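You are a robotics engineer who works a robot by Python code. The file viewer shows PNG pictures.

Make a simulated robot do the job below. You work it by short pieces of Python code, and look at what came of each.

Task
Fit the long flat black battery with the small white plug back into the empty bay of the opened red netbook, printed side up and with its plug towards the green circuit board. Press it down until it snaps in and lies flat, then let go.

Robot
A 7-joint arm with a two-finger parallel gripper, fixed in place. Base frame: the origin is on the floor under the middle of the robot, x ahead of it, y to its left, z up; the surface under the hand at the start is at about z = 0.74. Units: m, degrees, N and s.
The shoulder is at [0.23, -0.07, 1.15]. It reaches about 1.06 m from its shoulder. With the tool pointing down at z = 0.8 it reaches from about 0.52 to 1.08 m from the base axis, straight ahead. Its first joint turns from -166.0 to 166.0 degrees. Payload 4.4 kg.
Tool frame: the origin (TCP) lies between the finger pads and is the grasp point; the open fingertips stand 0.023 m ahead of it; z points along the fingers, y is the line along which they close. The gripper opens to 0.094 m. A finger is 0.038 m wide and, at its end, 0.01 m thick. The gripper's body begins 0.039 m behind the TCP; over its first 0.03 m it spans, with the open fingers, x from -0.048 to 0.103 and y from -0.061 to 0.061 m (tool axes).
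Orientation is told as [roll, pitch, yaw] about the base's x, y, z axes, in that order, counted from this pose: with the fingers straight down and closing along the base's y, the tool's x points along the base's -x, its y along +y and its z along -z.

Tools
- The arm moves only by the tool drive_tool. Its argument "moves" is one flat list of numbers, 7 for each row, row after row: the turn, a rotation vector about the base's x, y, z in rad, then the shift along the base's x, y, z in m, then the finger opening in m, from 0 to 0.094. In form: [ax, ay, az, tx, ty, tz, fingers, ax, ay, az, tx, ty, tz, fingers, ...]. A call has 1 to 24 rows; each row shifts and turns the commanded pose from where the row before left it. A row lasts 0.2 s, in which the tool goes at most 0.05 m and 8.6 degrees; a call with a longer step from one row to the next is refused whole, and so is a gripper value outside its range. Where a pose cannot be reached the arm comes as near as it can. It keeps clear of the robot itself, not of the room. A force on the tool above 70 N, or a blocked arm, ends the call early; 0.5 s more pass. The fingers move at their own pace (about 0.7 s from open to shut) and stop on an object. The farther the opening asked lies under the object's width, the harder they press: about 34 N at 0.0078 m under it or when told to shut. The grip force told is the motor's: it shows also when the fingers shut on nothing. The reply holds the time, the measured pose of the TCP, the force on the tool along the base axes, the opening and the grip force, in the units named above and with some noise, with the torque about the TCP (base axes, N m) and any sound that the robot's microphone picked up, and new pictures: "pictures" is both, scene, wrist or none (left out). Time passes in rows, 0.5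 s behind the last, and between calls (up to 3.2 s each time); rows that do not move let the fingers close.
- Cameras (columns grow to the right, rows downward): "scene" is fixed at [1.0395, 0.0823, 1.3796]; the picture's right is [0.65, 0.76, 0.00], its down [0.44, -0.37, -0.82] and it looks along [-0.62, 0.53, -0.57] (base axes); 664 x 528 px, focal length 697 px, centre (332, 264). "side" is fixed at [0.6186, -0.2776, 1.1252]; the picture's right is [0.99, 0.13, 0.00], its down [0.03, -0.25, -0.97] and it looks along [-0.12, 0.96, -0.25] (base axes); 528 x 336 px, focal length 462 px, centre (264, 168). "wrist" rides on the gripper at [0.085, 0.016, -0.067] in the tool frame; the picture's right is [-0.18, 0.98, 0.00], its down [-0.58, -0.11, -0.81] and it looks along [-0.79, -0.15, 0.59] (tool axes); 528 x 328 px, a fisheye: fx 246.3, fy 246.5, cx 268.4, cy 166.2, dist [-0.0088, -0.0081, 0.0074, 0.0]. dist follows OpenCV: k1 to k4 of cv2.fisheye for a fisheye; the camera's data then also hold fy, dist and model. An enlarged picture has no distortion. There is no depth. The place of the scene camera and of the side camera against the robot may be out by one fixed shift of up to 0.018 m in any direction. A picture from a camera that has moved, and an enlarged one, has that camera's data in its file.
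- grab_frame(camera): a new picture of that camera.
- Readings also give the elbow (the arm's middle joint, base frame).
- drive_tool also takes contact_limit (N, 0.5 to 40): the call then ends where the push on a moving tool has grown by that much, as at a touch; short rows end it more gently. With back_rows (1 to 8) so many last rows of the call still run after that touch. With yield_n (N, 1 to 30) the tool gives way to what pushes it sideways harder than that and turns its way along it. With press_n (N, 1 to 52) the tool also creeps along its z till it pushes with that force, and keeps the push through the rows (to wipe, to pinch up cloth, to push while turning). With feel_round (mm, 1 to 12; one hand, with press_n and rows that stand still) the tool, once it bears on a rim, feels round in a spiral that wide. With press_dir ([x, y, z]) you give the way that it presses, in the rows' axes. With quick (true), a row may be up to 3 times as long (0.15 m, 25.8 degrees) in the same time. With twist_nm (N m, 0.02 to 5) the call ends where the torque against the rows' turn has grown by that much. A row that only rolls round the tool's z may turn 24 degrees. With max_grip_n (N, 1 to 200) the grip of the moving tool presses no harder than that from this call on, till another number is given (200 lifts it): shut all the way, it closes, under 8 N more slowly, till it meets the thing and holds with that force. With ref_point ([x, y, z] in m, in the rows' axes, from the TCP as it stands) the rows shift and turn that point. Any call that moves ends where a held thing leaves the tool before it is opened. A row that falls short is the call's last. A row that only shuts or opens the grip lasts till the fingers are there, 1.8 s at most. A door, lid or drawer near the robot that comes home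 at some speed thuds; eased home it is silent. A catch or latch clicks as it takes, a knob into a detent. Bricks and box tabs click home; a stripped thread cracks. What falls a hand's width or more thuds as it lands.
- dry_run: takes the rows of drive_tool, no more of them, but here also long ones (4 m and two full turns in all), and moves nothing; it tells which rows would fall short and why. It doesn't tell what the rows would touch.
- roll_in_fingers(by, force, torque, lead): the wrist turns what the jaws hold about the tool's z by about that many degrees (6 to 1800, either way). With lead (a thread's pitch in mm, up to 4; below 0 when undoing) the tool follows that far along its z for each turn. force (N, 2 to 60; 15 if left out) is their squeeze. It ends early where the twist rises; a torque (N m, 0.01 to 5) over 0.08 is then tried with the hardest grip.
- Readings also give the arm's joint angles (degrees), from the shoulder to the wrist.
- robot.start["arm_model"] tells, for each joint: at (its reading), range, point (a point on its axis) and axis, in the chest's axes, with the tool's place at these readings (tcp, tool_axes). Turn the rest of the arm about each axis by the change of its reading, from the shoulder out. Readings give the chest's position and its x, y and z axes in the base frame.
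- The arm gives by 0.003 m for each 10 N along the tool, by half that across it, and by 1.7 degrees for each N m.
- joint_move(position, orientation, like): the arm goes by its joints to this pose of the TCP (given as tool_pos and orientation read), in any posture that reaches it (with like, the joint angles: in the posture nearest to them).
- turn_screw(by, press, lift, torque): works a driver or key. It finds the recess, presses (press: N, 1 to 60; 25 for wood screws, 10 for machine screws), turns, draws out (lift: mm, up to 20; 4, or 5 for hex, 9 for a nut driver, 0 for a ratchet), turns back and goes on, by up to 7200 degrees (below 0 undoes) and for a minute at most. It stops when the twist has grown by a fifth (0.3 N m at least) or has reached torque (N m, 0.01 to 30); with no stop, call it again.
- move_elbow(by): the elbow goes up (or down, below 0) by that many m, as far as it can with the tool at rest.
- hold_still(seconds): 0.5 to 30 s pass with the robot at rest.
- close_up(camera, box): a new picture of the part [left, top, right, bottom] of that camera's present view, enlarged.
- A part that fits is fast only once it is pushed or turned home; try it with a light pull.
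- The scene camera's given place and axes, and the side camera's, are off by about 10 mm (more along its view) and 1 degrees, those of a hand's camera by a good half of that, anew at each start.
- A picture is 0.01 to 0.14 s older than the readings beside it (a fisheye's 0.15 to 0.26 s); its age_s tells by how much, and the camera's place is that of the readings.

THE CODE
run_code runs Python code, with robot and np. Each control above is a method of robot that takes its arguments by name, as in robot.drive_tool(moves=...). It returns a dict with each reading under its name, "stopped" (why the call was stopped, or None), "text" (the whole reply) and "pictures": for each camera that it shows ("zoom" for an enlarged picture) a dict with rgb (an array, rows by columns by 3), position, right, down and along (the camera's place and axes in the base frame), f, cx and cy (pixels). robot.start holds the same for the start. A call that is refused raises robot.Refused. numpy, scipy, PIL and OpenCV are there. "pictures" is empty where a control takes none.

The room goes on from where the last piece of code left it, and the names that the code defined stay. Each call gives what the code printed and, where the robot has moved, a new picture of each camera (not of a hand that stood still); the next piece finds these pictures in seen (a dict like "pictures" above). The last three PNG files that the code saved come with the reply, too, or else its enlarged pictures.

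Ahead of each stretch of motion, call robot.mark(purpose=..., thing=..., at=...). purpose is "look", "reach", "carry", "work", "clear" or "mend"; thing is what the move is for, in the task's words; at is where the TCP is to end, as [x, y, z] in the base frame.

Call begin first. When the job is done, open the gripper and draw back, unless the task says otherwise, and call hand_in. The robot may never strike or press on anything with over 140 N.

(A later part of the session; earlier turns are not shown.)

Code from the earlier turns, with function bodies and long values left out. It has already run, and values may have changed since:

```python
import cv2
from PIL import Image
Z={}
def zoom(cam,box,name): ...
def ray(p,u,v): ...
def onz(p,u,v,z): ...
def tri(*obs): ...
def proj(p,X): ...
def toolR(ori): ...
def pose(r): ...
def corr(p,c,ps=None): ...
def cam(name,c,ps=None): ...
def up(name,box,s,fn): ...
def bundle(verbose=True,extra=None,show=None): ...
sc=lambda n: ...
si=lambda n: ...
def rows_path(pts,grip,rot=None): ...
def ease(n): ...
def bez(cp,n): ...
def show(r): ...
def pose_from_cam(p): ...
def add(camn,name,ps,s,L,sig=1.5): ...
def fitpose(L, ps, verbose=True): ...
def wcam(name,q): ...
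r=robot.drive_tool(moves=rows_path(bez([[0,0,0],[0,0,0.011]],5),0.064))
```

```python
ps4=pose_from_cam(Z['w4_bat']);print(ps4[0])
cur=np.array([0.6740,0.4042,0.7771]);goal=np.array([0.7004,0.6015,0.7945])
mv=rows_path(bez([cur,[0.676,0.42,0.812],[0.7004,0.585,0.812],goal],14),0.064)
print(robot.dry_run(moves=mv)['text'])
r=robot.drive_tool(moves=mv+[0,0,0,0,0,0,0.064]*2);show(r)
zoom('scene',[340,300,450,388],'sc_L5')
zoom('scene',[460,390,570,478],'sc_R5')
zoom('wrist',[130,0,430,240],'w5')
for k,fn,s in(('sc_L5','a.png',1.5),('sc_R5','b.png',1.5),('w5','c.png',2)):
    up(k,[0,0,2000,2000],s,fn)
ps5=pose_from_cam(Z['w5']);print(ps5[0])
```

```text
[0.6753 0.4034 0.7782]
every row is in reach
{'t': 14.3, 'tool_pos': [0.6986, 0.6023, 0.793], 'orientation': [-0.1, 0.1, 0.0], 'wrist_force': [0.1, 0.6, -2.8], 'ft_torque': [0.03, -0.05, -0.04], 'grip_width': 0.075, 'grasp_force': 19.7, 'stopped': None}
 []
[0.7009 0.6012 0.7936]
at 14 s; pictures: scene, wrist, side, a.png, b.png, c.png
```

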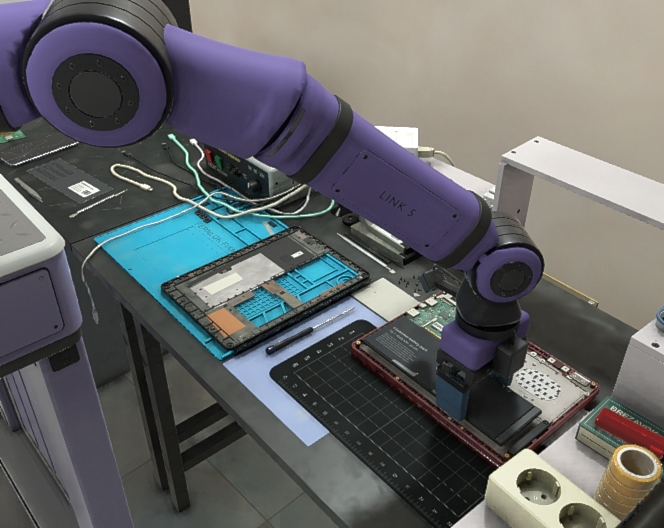

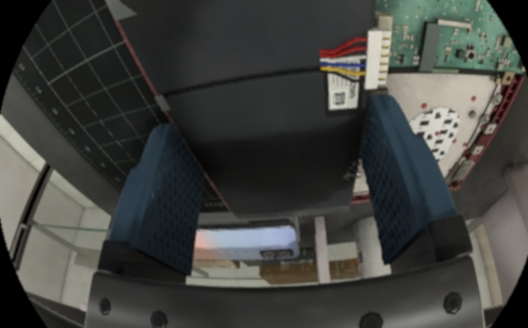

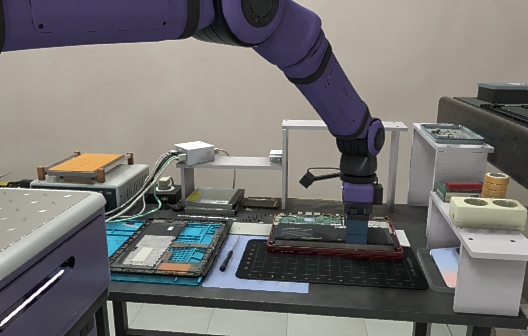

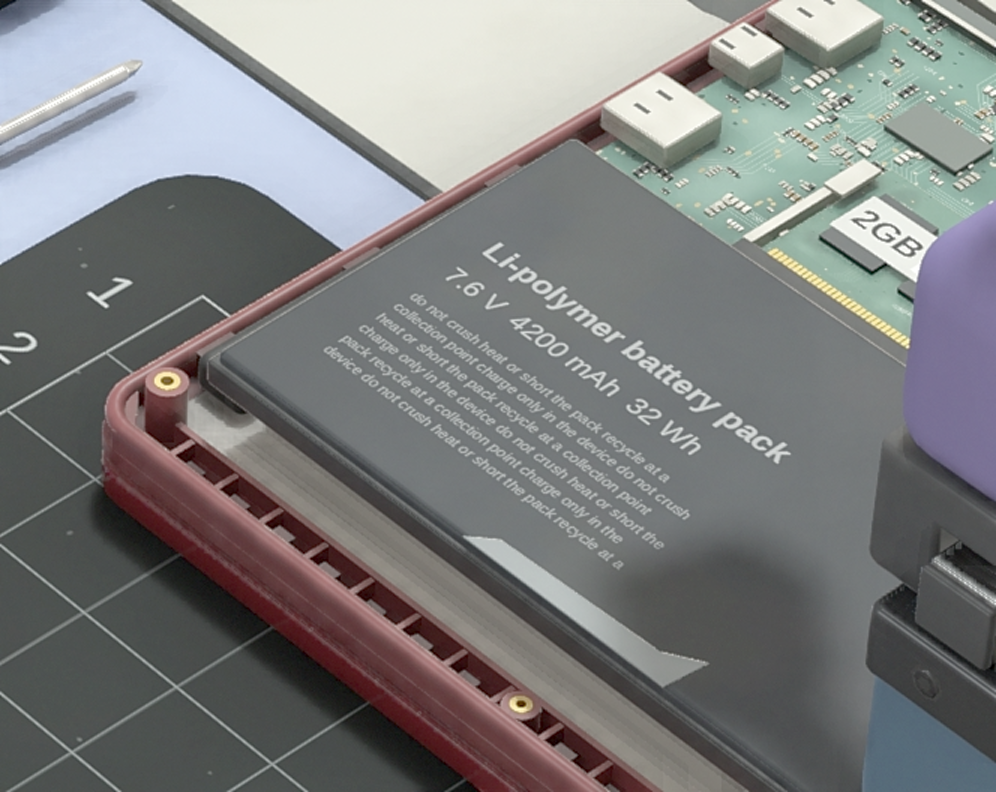

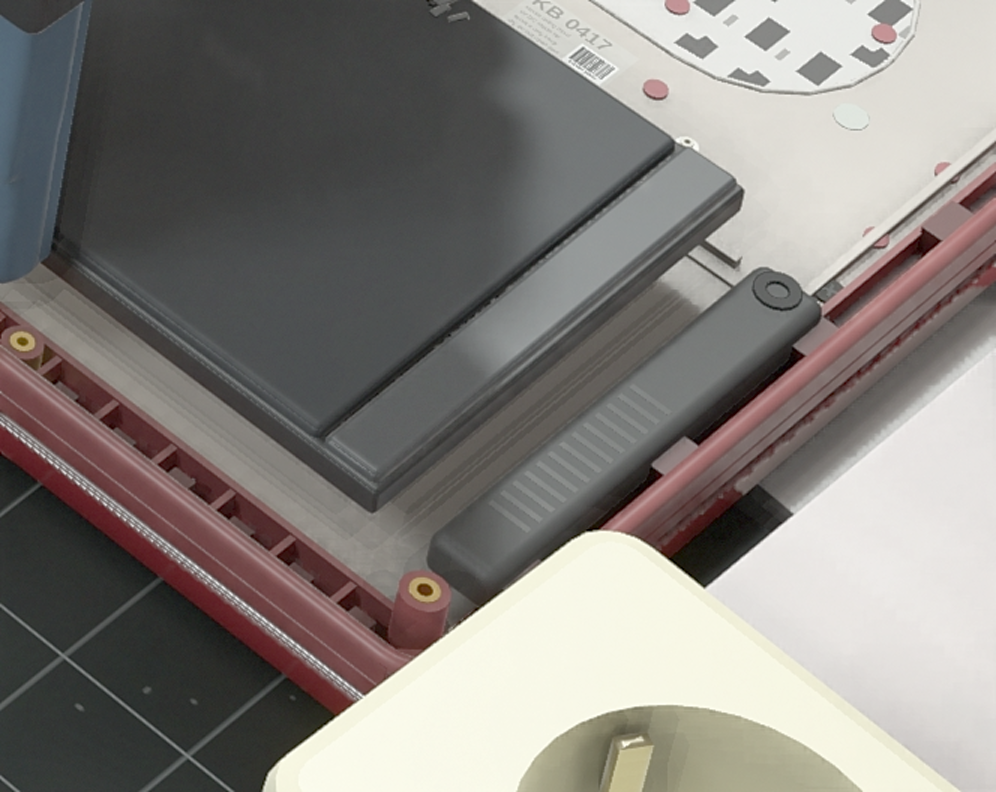

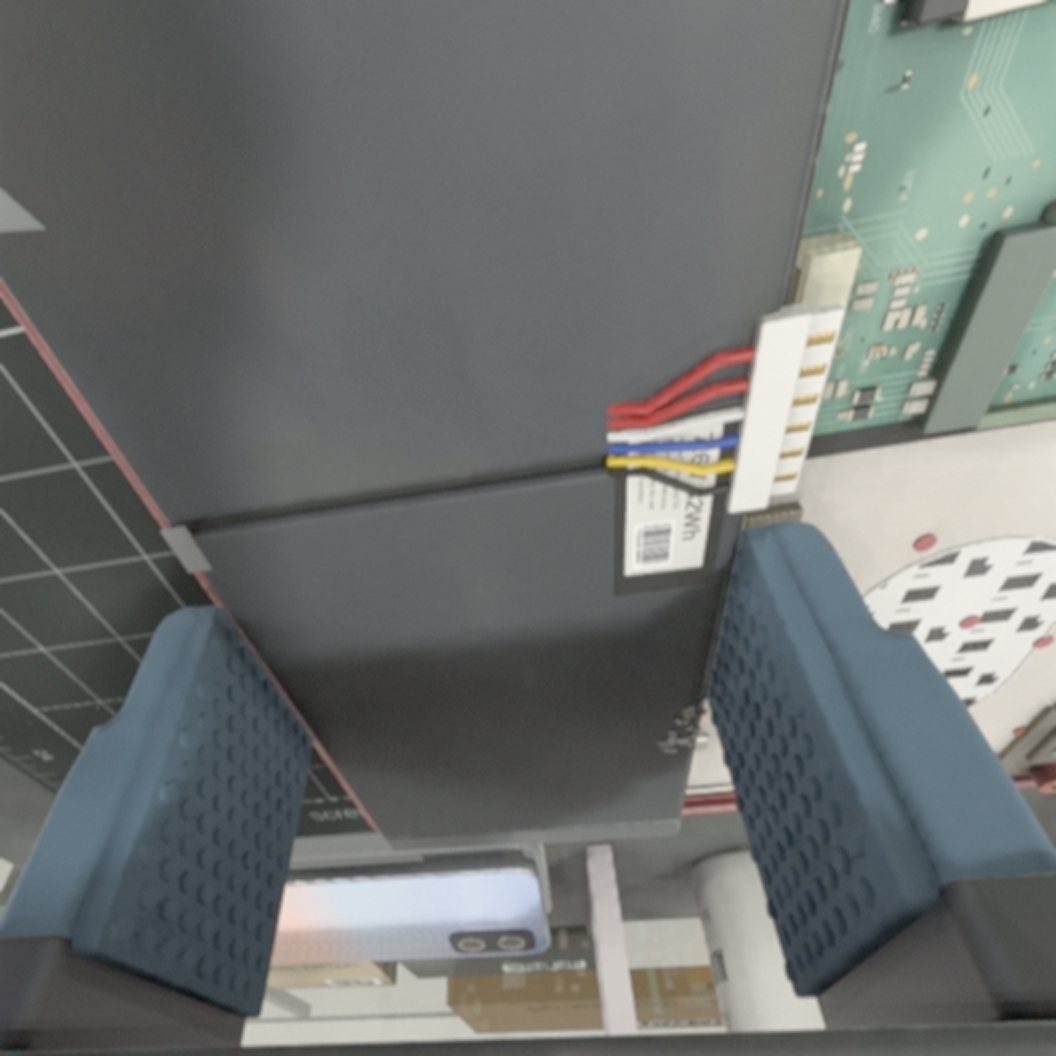

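```python
zoom('side',[260,205,348,261],'si_L5')
zoom('side',[325,205,413,261],'si_R5')
up('si_L5',[20,90,220,280],5,'a.png');up('si_R5',[290,110,490,300],5,'b.png')
a=Z['sc_L5']['rgb'][200:310,90:200];b=Z['sc_R5']['rgb'][300:410,210:320];c=Z['sc_R5']['rgb'][85:195,420:530];d=Z['sc_L5']['rgb'][50:160,330:440]
m=np.vstack([np.hstack([a,b]),np.hstack([d,c])]).astype(float);m=(255*(m/255)**0.6).astype(np.uint8)
Image.fromarray(cv2.resize(m,None,fx=5,fy=5,interpolation=cv2.INTER_CUBIC)).save('c.png')
```

```text
at 14 s; pictures: a.png, b.png, c.png
```

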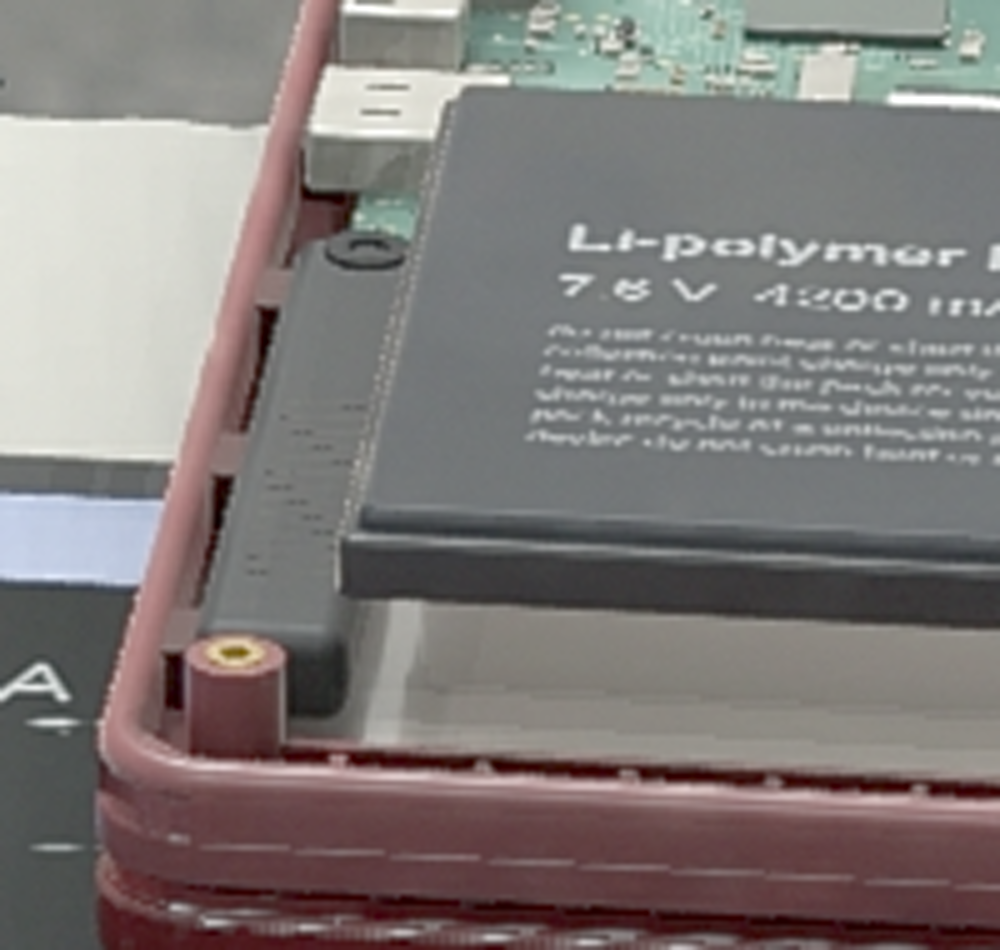

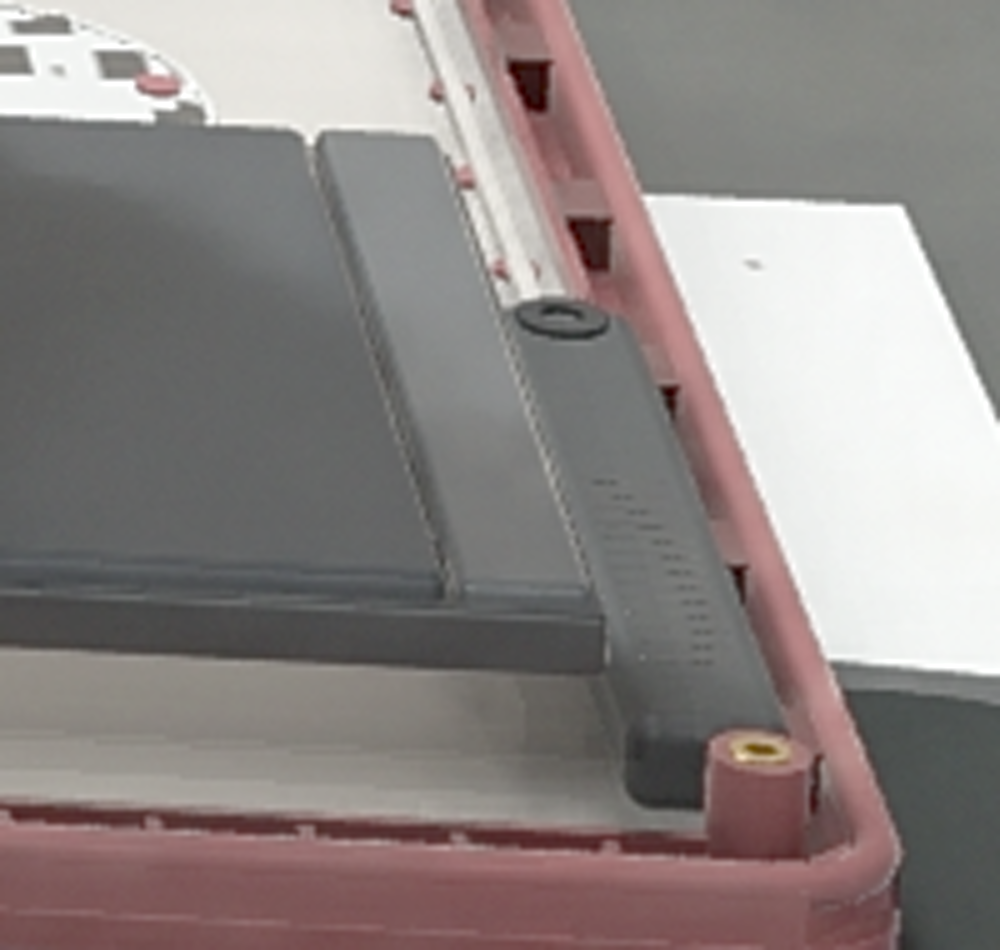

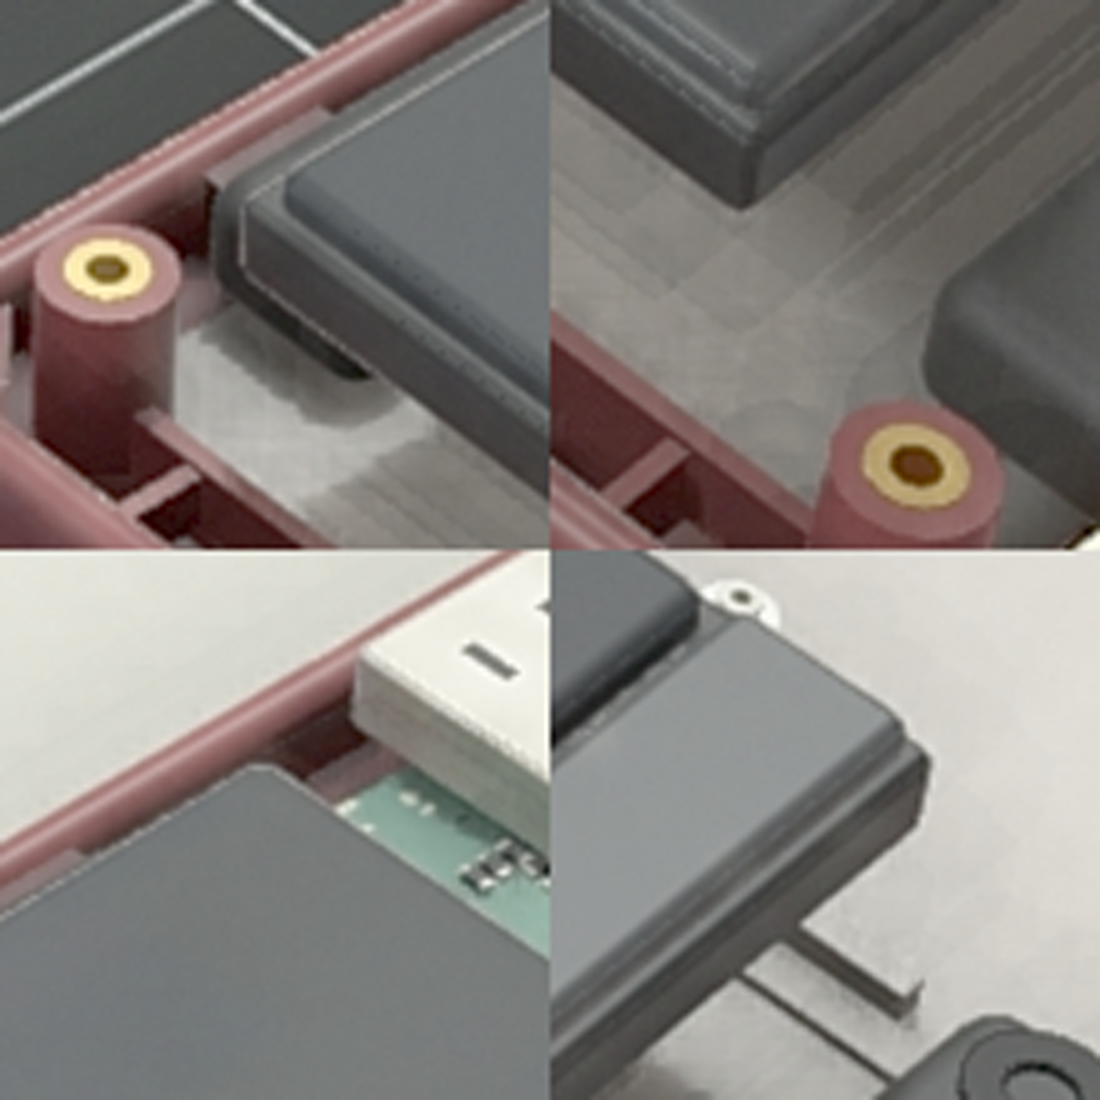

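```python
def U(u,v,x0,y0,s): return (x0+(u+.5)/s-.5,y0+(v+.5)/s-.5)
sL=lambda u,v:(sc('sc_L5'),*U(u,v,90,200,5));sR=lambda u,v:(sc('sc_R5'),*U(u-550,v,210,300,5))
iL=lambda u,v:(si('si_L5'),*U(u,v,20,90,5));iR=lambda u,v:(si('si_R5'),*U(u,v,290,110,5))
bFL=tri(sL(106,268),iL(236,652));bFR=tri(sR(917,465),iR(760,749))
cFLb=tri(sL(240,268),iL(341,594));cFLt=tri(sL(243,203),iL(341,540))
cFRb=tri(sR(742,211),iR(603,674));cFRt=tri(sR(752,140),iR(603,618))
for n,v in[('boss FL',bFL),('boss FR',bFR),('FL bottom',cFLb),('FL top',cFLt),('FR bottom',cFRb),('FR top',cFRt)]:print(n,v)
zt=(cFRt[0][2]+cFLt[0][2])/2
print('BR top',onz(sc('sc_R5'),*U(932-550,762-550,420,85,5),cFRt[0][2]),'BR bot',onz(sc('sc_R5'),*U(920-550,824-550,420,85,5),cFRb[0][2]))
# speakers' inner faces and the front wall
for n,o,y in[('spkL in',iL(347,680),0.571),('spkR in',iR(626,770),0.571)]:
    p,d=ray(*o);print(n,p+d*(y-p[1])/d[1])
for z in(0.758,0.7585,0.759):
    print('wall',z,onz(*sL(300,519),z),onz(*sR(700,422),z),onz(sc('sc_front'),*U(540,408,200,130,3),z))
print('floor back',onz(sc('sc_bayL'),*U(1020,235,60,90,3),0.754),onz(sc('sc_R5'),*U(810-550,1023-550,420,85,5),0.754))
```

```text
boss FL (array([0.5361, 0.5624, 0.7638]), [0.0, 0.0])
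boss FR (array([0.7798, 0.5631, 0.7637]), [0.0001, 0.0001])
FL bottom (array([0.5428, 0.5641, 0.7675]), [0.0001, 0.0001])
FL top (array([0.5428, 0.5642, 0.7713]), [0.0001, 0.0001])
FR bottom (array([0.77  , 0.5644, 0.7677]), [0.0, 0.0])
FR top (array([0.7698, 0.5645, 0.7715]), [0.0001, 0.0001])
BR top [0.7695 0.6399 0.7715] BR bot [0.7695 0.6403 0.7677]
spkL in [0.5425 0.571  0.7585]
spkR in [0.773  0.571  0.7583]
wall 0.758 [0.549  0.5624 0.758 ] [0.771  0.5629 0.758 ] [0.7164 0.5629 0.758 ]
wall 0.7585 [0.5494 0.562  0.7585] [0.7712 0.5625 0.7585] [0.7167 0.5625 0.7585]
wall 0.759 [0.5497 0.5616 0.759 ] [0.7715 0.5621 0.759 ] [0.7169 0.5621 0.759 ]
floor back [0.5493 0.6397 0.754 ] [0.7669 0.6406 0.754 ]
at 14 s; pictures: none, as the robot has not moved
```

```python
r=robot.drive_tool(moves=rows_path(bez([[0,0,0],[0.0013,-0.0005,-0.002],[0.0013,-0.0005,-0.005]],4),0.064)+[0,0,0,0,0,0,0.064],contact_limit=4);show(r)
def corners(tag):
    zoom('scene',[340,300,450,388],'sc_L'+tag);zoom('scene',[460,390,570,478],'sc_R'+tag)
    zoom('side',[260,205,348,261],'si_L'+tag);zoom('side',[325,205,413,261],'si_R'+tag)
    a=Z['sc_L'+tag]['rgb'][220:330,90:200];b=Z['sc_R'+tag]['rgb'][315:425,210:320]
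    c=Z['si_L'+tag]['rgb'][160:270,40:150];d=Z['si_R'+tag]['rgb'][185:295,360:470]
    m=np.vstack([np.hstack([a,b]),np.hstack([c,d])]).astype(float);m=(255*(m/255)**0.6).astype(np.uint8)
    Image.fromarray(cv2.resize(m,None,fx=5,fy=5,interpolation=cv2.INTER_CUBIC)).save('c.png')
def meas(tag,L,R):
    a=tri((sc('sc_L'+tag),*U(L[0],L[1],90,220,5)),(si('si_L'+tag),*U(L[2],L[3]-550,40,160,5)))
    b=tri((sc('sc_R'+tag),*U(R[0]-550,R[1],210,315,5)),(si('si_R'+tag),*U(R[2]-550,R[3]-550,360,185,5)))
    print(a,b)
corners('6')
```

```text
{'t': 15.5, 'tool_pos': [0.7012, 0.6018, 0.789], 'orientation': [-0.1, 0.1, 0.0], 'wrist_force': [0.6, -0.2, -1.8], 'ft_torque': [0.0, -0.08, 0.01], 'grip_width': 0.075, 'grasp_force': 20.0, 'stopped': None}
 []
at 16 s; pictures: scene, wrist, side, c.png
```

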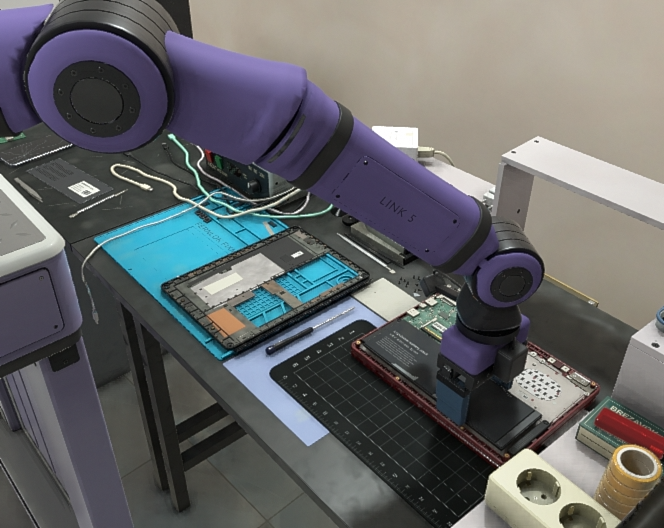

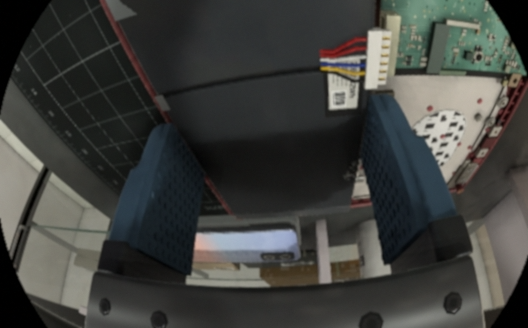

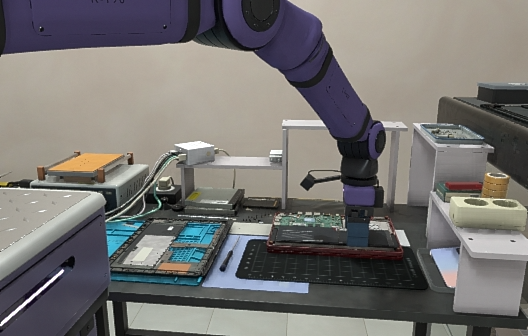

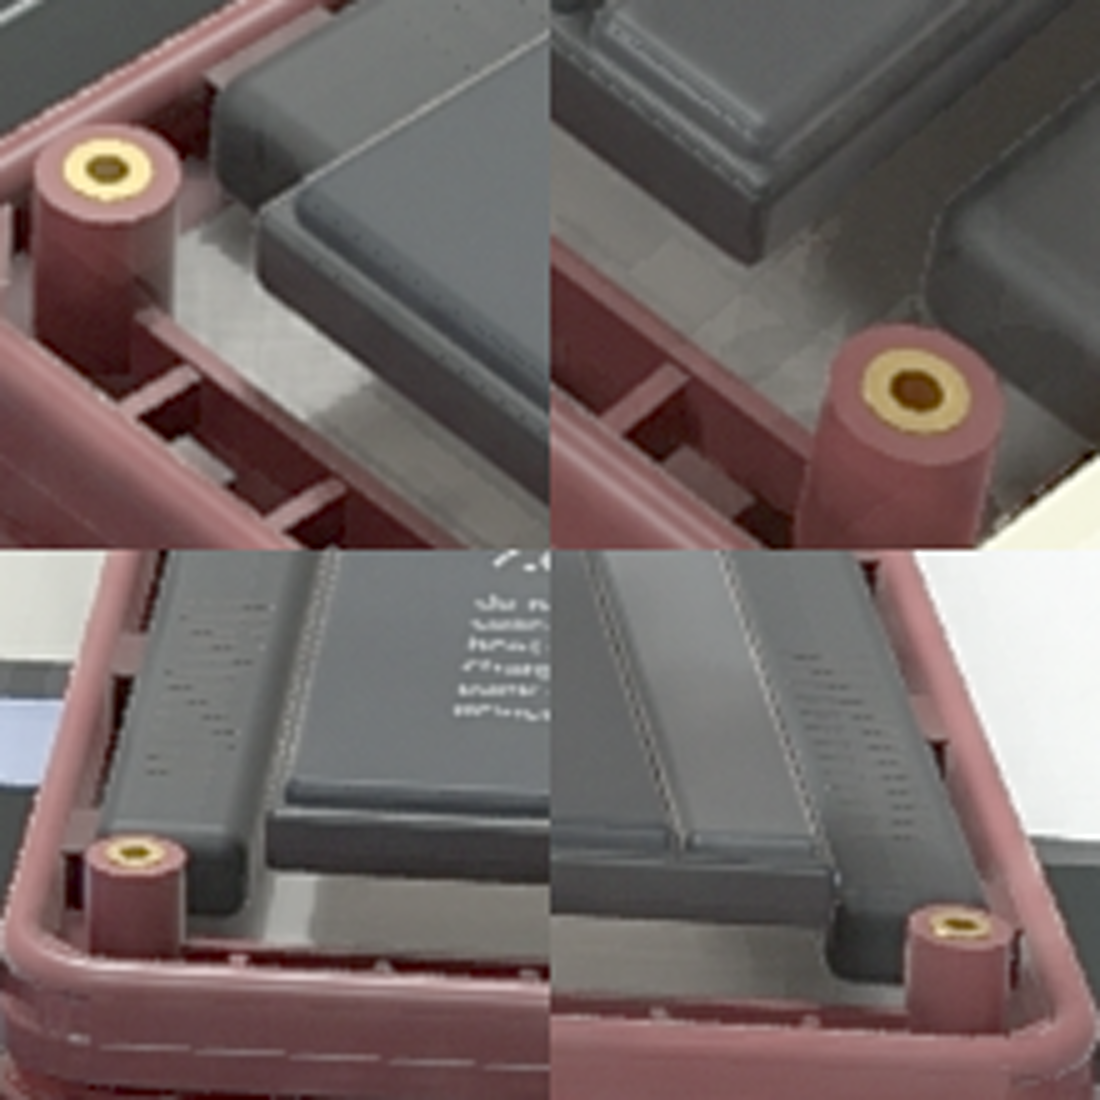

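```python
meas('6',(258,275,267,866),(751,266,831,928))
zoom('wrist',[320,0,440,130],'w6');up('w6',[0,0,2000,2000],1.8,'a.png')
```

```text
(array([0.5446, 0.5637, 0.7627]), [0.0001, 0.0001]) (array([0.7719, 0.5636, 0.7628]), [0.0, 0.0])
at 16 s; pictures: a.png
```

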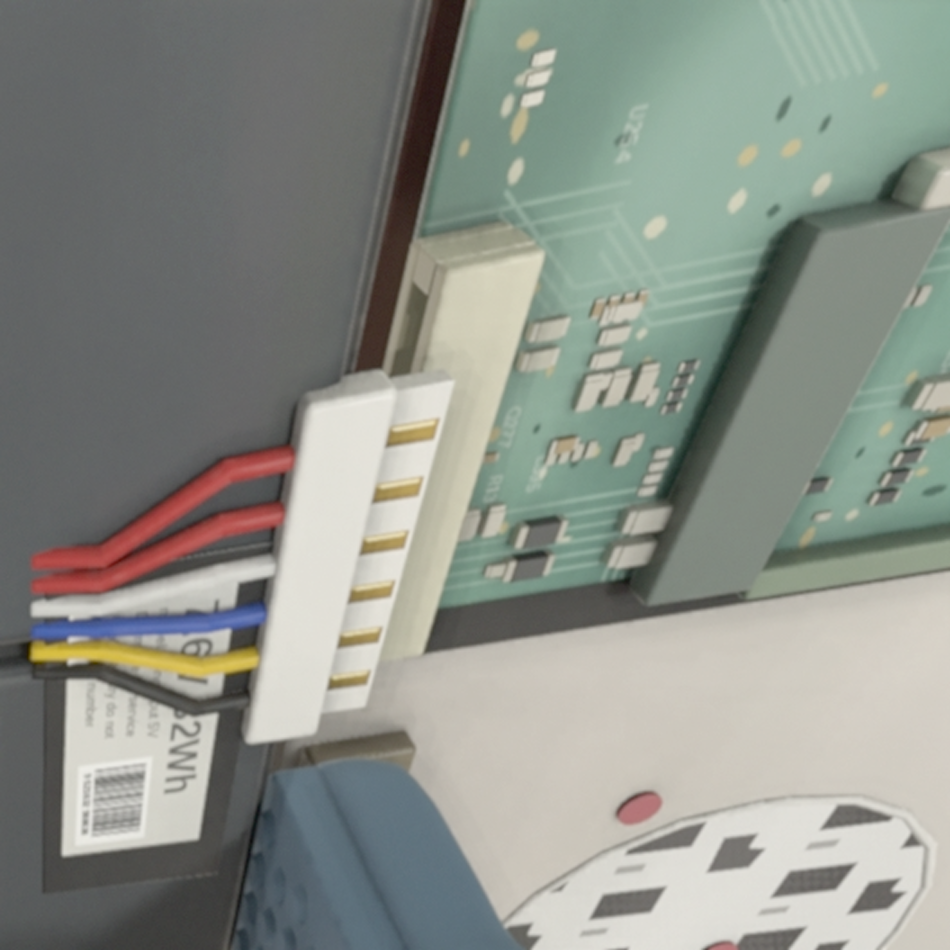

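```python
r=robot.drive_tool(moves=[0,0,0,-0.0001,0.0001,-0.001,0.064]*3+[0,0,0,0,0,-0.0007,0.064]*9,contact_limit=2.5);show(r)
corners('7')
zoom('wrist',[320,0,440,130],'w7');up('w7',[0,0,2000,2000],1.8,'a.png')
```

```text
{'t': 18.2, 'tool_pos': [0.7003, 0.6034, 0.781], 'orientation': [-0.5, 0.1, 0.0], 'wrist_force': [0.6, -0.7, 0.5], 'ft_torque': [-0.21, -0.04, 0.04], 'grip_width': 0.075, 'grasp_force': 19.9, 'stopped': None}
 ['heard: snap']
at 18 s; pictures: scene, wrist, side, c.png, a.png
```

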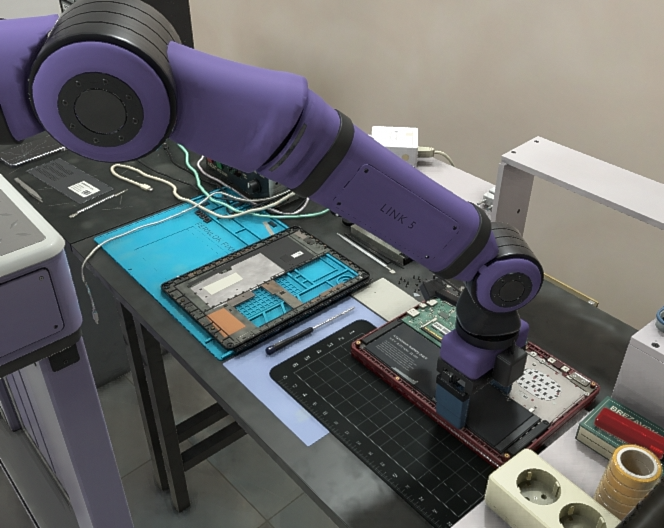

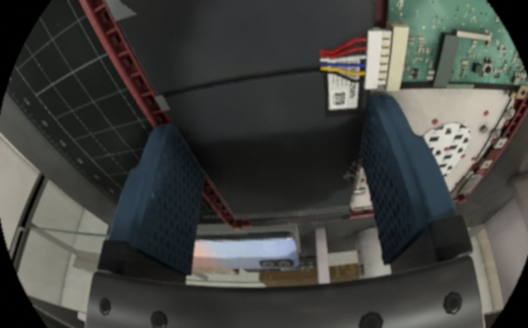

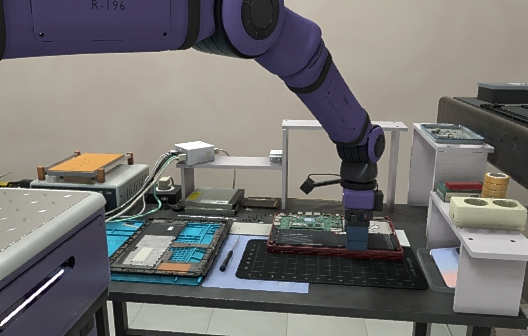

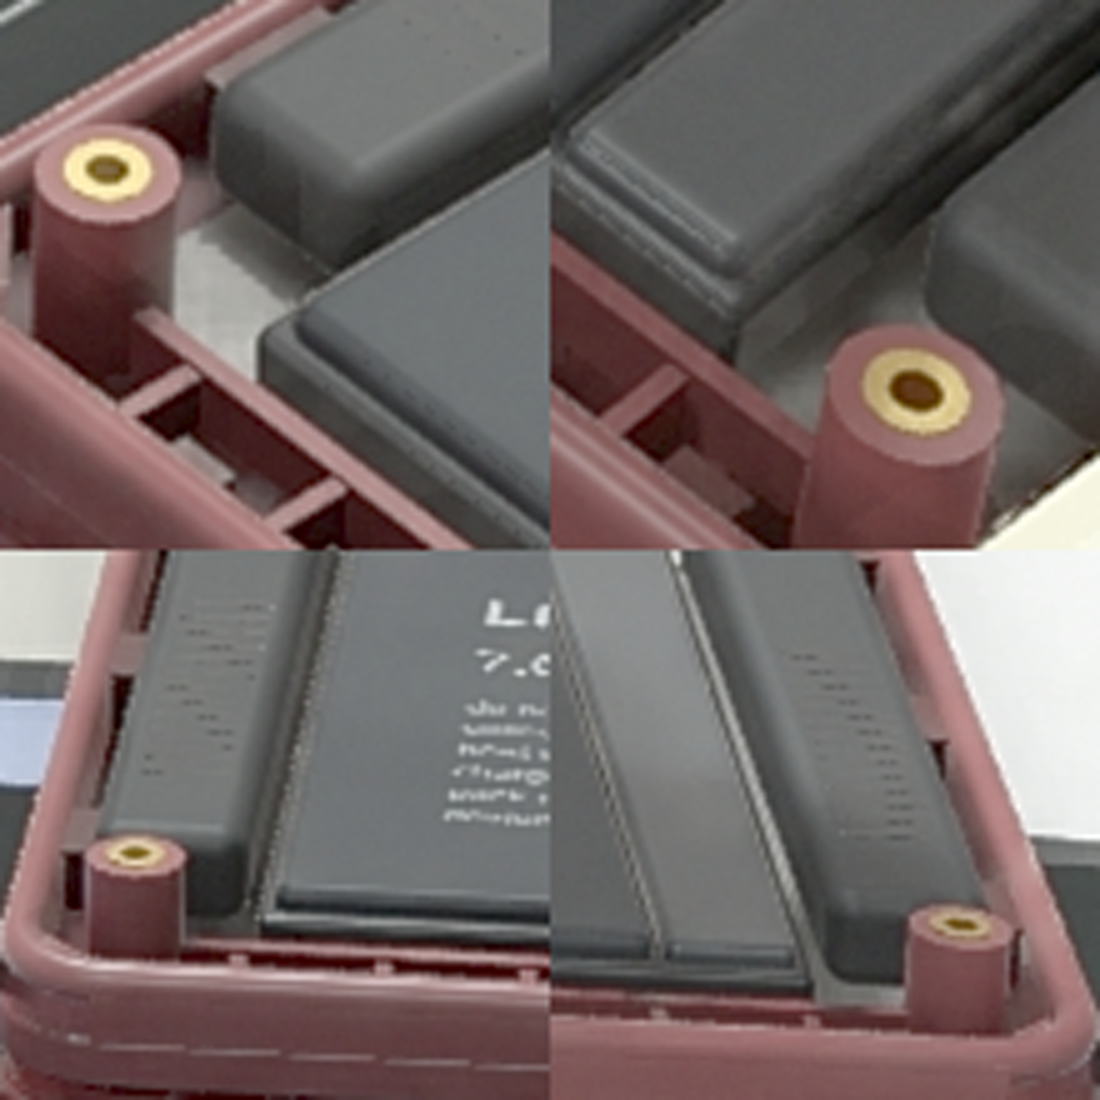

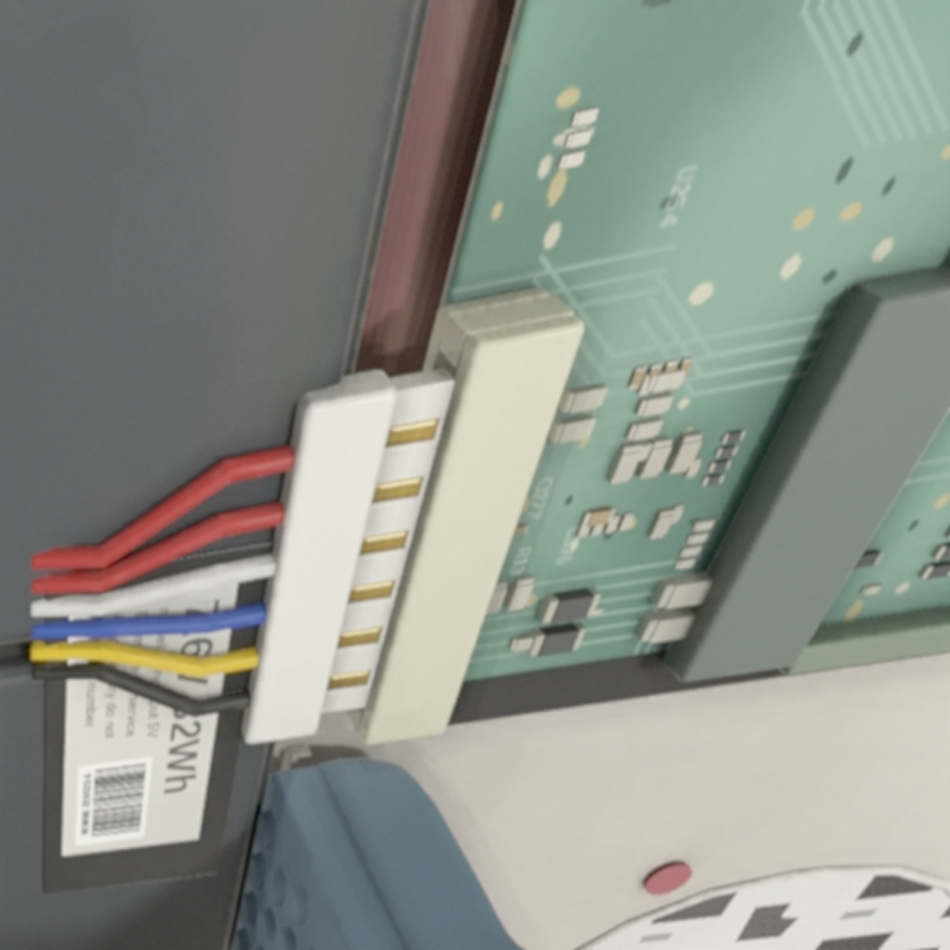

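```python
print(r['text'])
meas('7',(260,340,262,922),(742,318,810,990))
up('sc_R7',[380,110,560,260],5,'a.png');up('sc_L7',[310,100,460,220],6,'b.png')
```

```text
t: 18.2
tool_pos: [0.7003, 0.6034, 0.781]
orientation: [-0.5, 0.1, 0.0]
wrist_force: [0.6, -0.7, 0.5]
ft_torque: [-0.21, -0.04, 0.04]
grip_width: 0.075
grasp_force: 19.9
joint angles: [-53.0, 81.4, 5.4, 46.4, -6.9, 52.8, 58.1]
elbow: [0.5077, 0.3035, 1.1778]
joints allow a turn about the tool's z of: [130.0, -250.0]
chest position: [0.231, 0.0008, 1.1494]
chest axes: [[1.0, 0.0, -0.0014], [0.0, 1.0, -0.001], [0.0014, 0.001, 1.0]]
heard: snap
(array([0.5443, 0.5642, 0.7585]), [0.0001, 0.0001]) (array([0.7712, 0.5652, 0.7578]), [0.0001, 0.0001])
at 18 s; pictures: a.png, b.png
```

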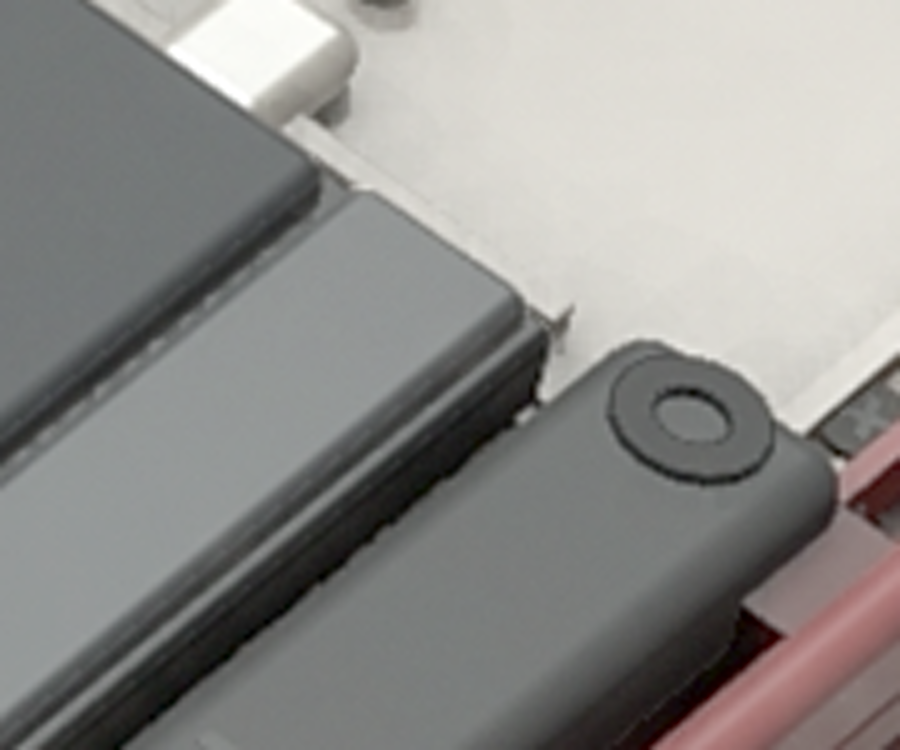

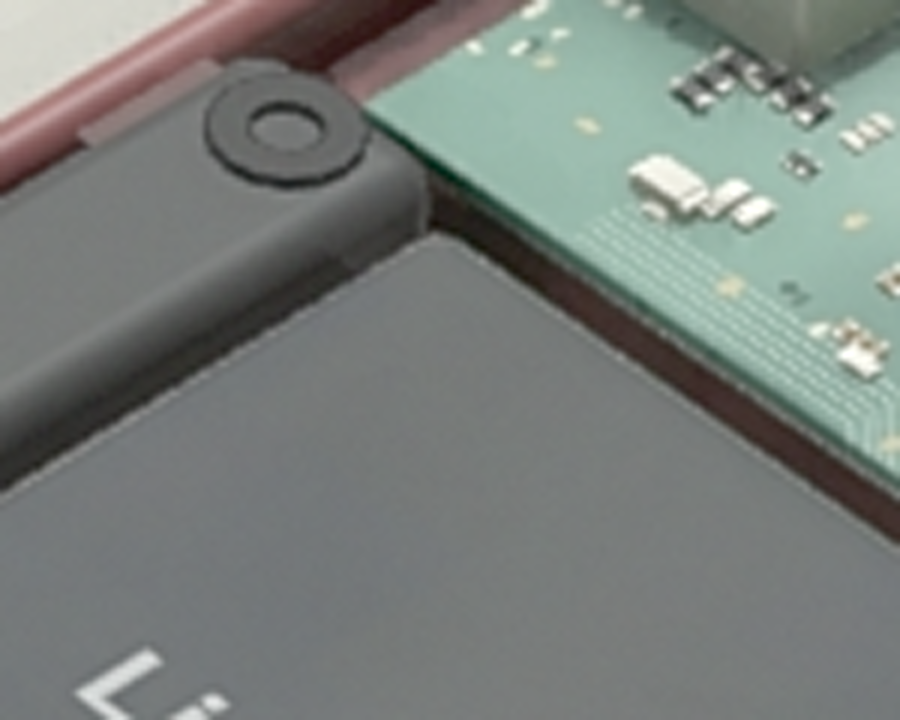

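```python
robot.mark(purpose='work',thing='the long flat black battery',at=[0.700,0.603,0.782])
r=robot.drive_tool(moves=[0,0,0,0,0,0.0006,0.064]*4+[0,0,0,0,0,0,0.064]*3,contact_limit=7);show(r);print(r['text'])
corners('8')
```

```text
{'t': 19.8, 'tool_pos': [0.7, 0.6021, 0.7819], 'orientation': [0.0, 0.1, 0.0], 'wrist_force': [0.6, -1.1, -2.0], 'ft_torque': [-0.01, -0.09, -0.02], 'grip_width': 0.075, 'grasp_force': 20.8, 'stopped': None}
 ['heard: pop']
t: 19.8
tool_pos: [0.7, 0.6021, 0.7819]
orientation: [0.0, 0.1, 0.0]
wrist_force: [0.6, -1.1, -2.0]
mean force: [0.01, 0.11, -1.42]
ft_torque: [-0.01, -0.09, -0.02]
grip_width: 0.075
grasp_force: 20.8
joint angles: [-52.9, 81.0, 5.5, 47.0, -6.9, 52.2, 58.0]
elbow: [0.5095, 0.3069, 1.182]
joints allow a turn about the tool's z of: [130.0, -250.0]
chest position: [0.231, 0.0008, 1.1494]
chest axes: [[1.0, 0.0, -0.0014], [0.0, 1.0, -0.001], [0.0014, 0.001, 1.0]]
heard: pop
at 20 s; pictures: scene, wrist, side, c.png
```

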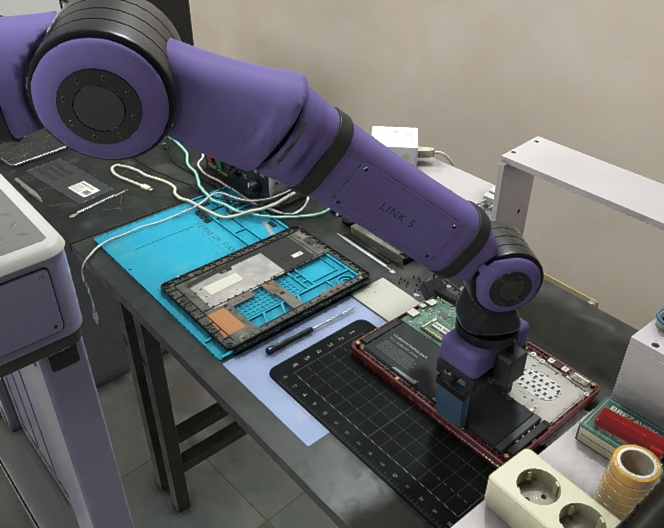

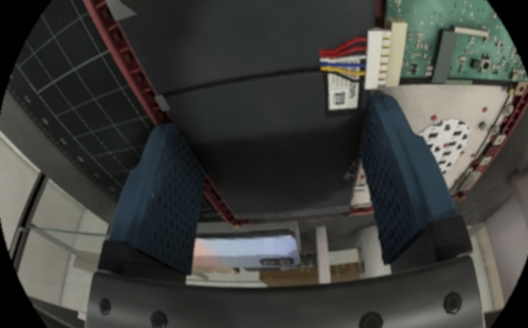

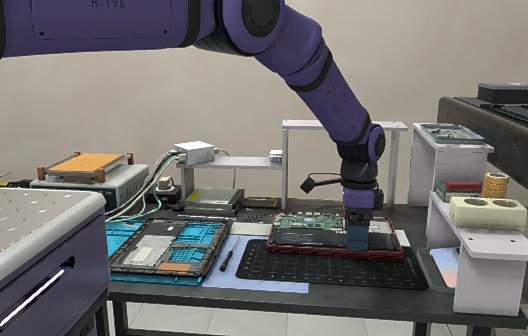

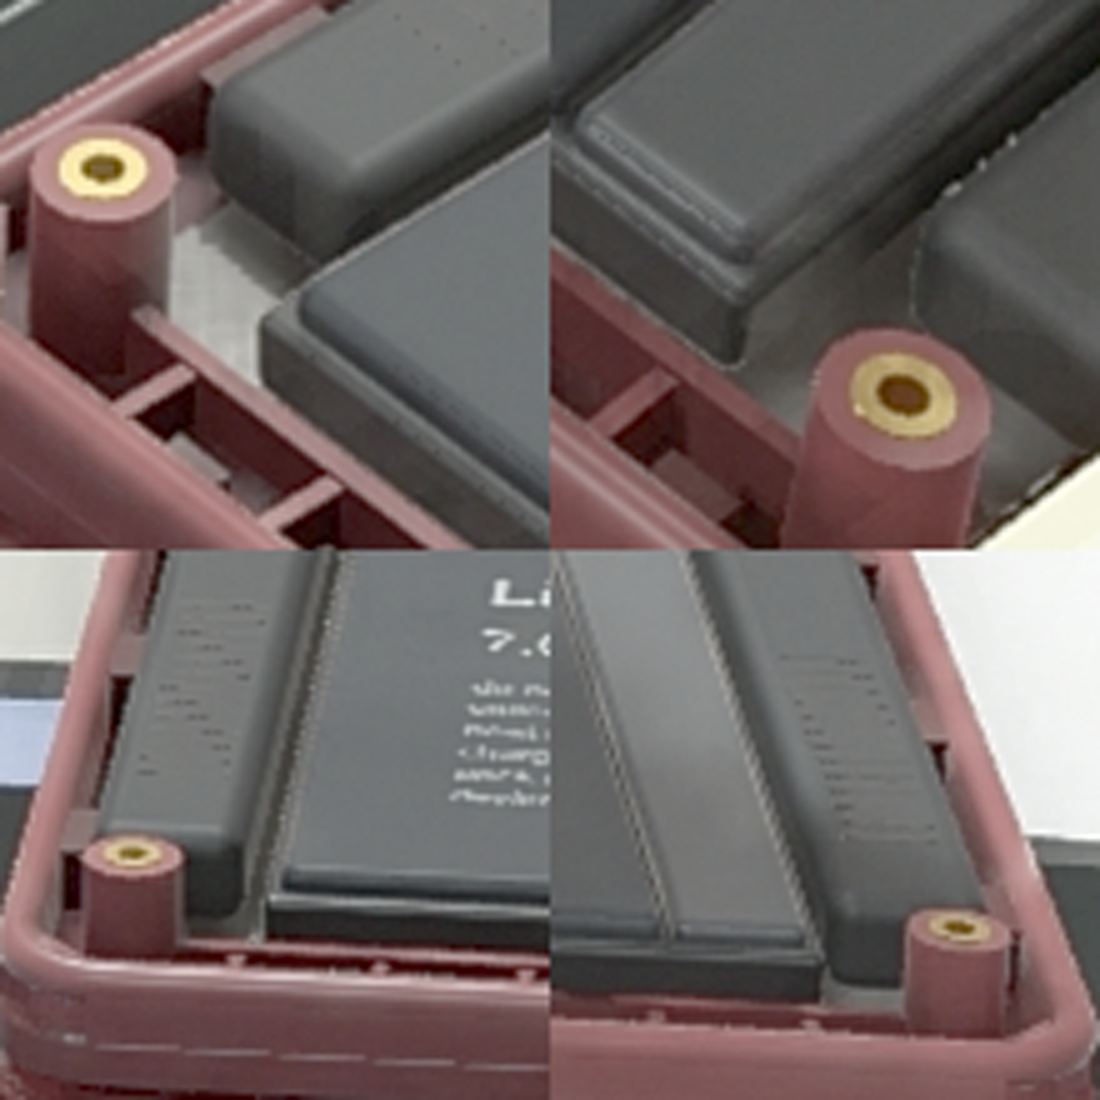

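```python
robot.mark(purpose='mend',thing='the long flat black battery',at=[0.700,0.602,0.781])
r=robot.drive_tool(moves=[0,0,0,0,0,-0.0007,0.064]*3,contact_limit=4);show(r)
r=robot.drive_tool(moves=[0,0,0,0,0,0,0.083]);show(r)
corners('9')
zoom('wrist',[320,0,440,130],'w9');up('w9',[0,0,2000,2000],1.8,'a.png')
```

```text
{'t': 20.6, 'tool_pos': [0.7011, 0.6011, 0.7806], 'orientation': [0.0, 0.1, 0.0], 'wrist_force': [0.4, 0.0, -0.3], 'ft_torque': [-0.07, -0.03, 0.0], 'grip_width': 0.075, 'grasp_force': 20.2, 'stopped': None}
 []
{'t': 21.2, 'tool_pos': [0.7013, 0.6011, 0.7805], 'orientation': [-0.1, 0.1, 0.0], 'wrist_force': [0.6, 0.0, 1.1], 'ft_torque': [-0.06, -0.02, 0.01], 'grip_width': 0.0829, 'grasp_force': 0.0, 'stopped': None}
 []
at 21 s; pictures: scene, wrist, side, c.png, a.png
```

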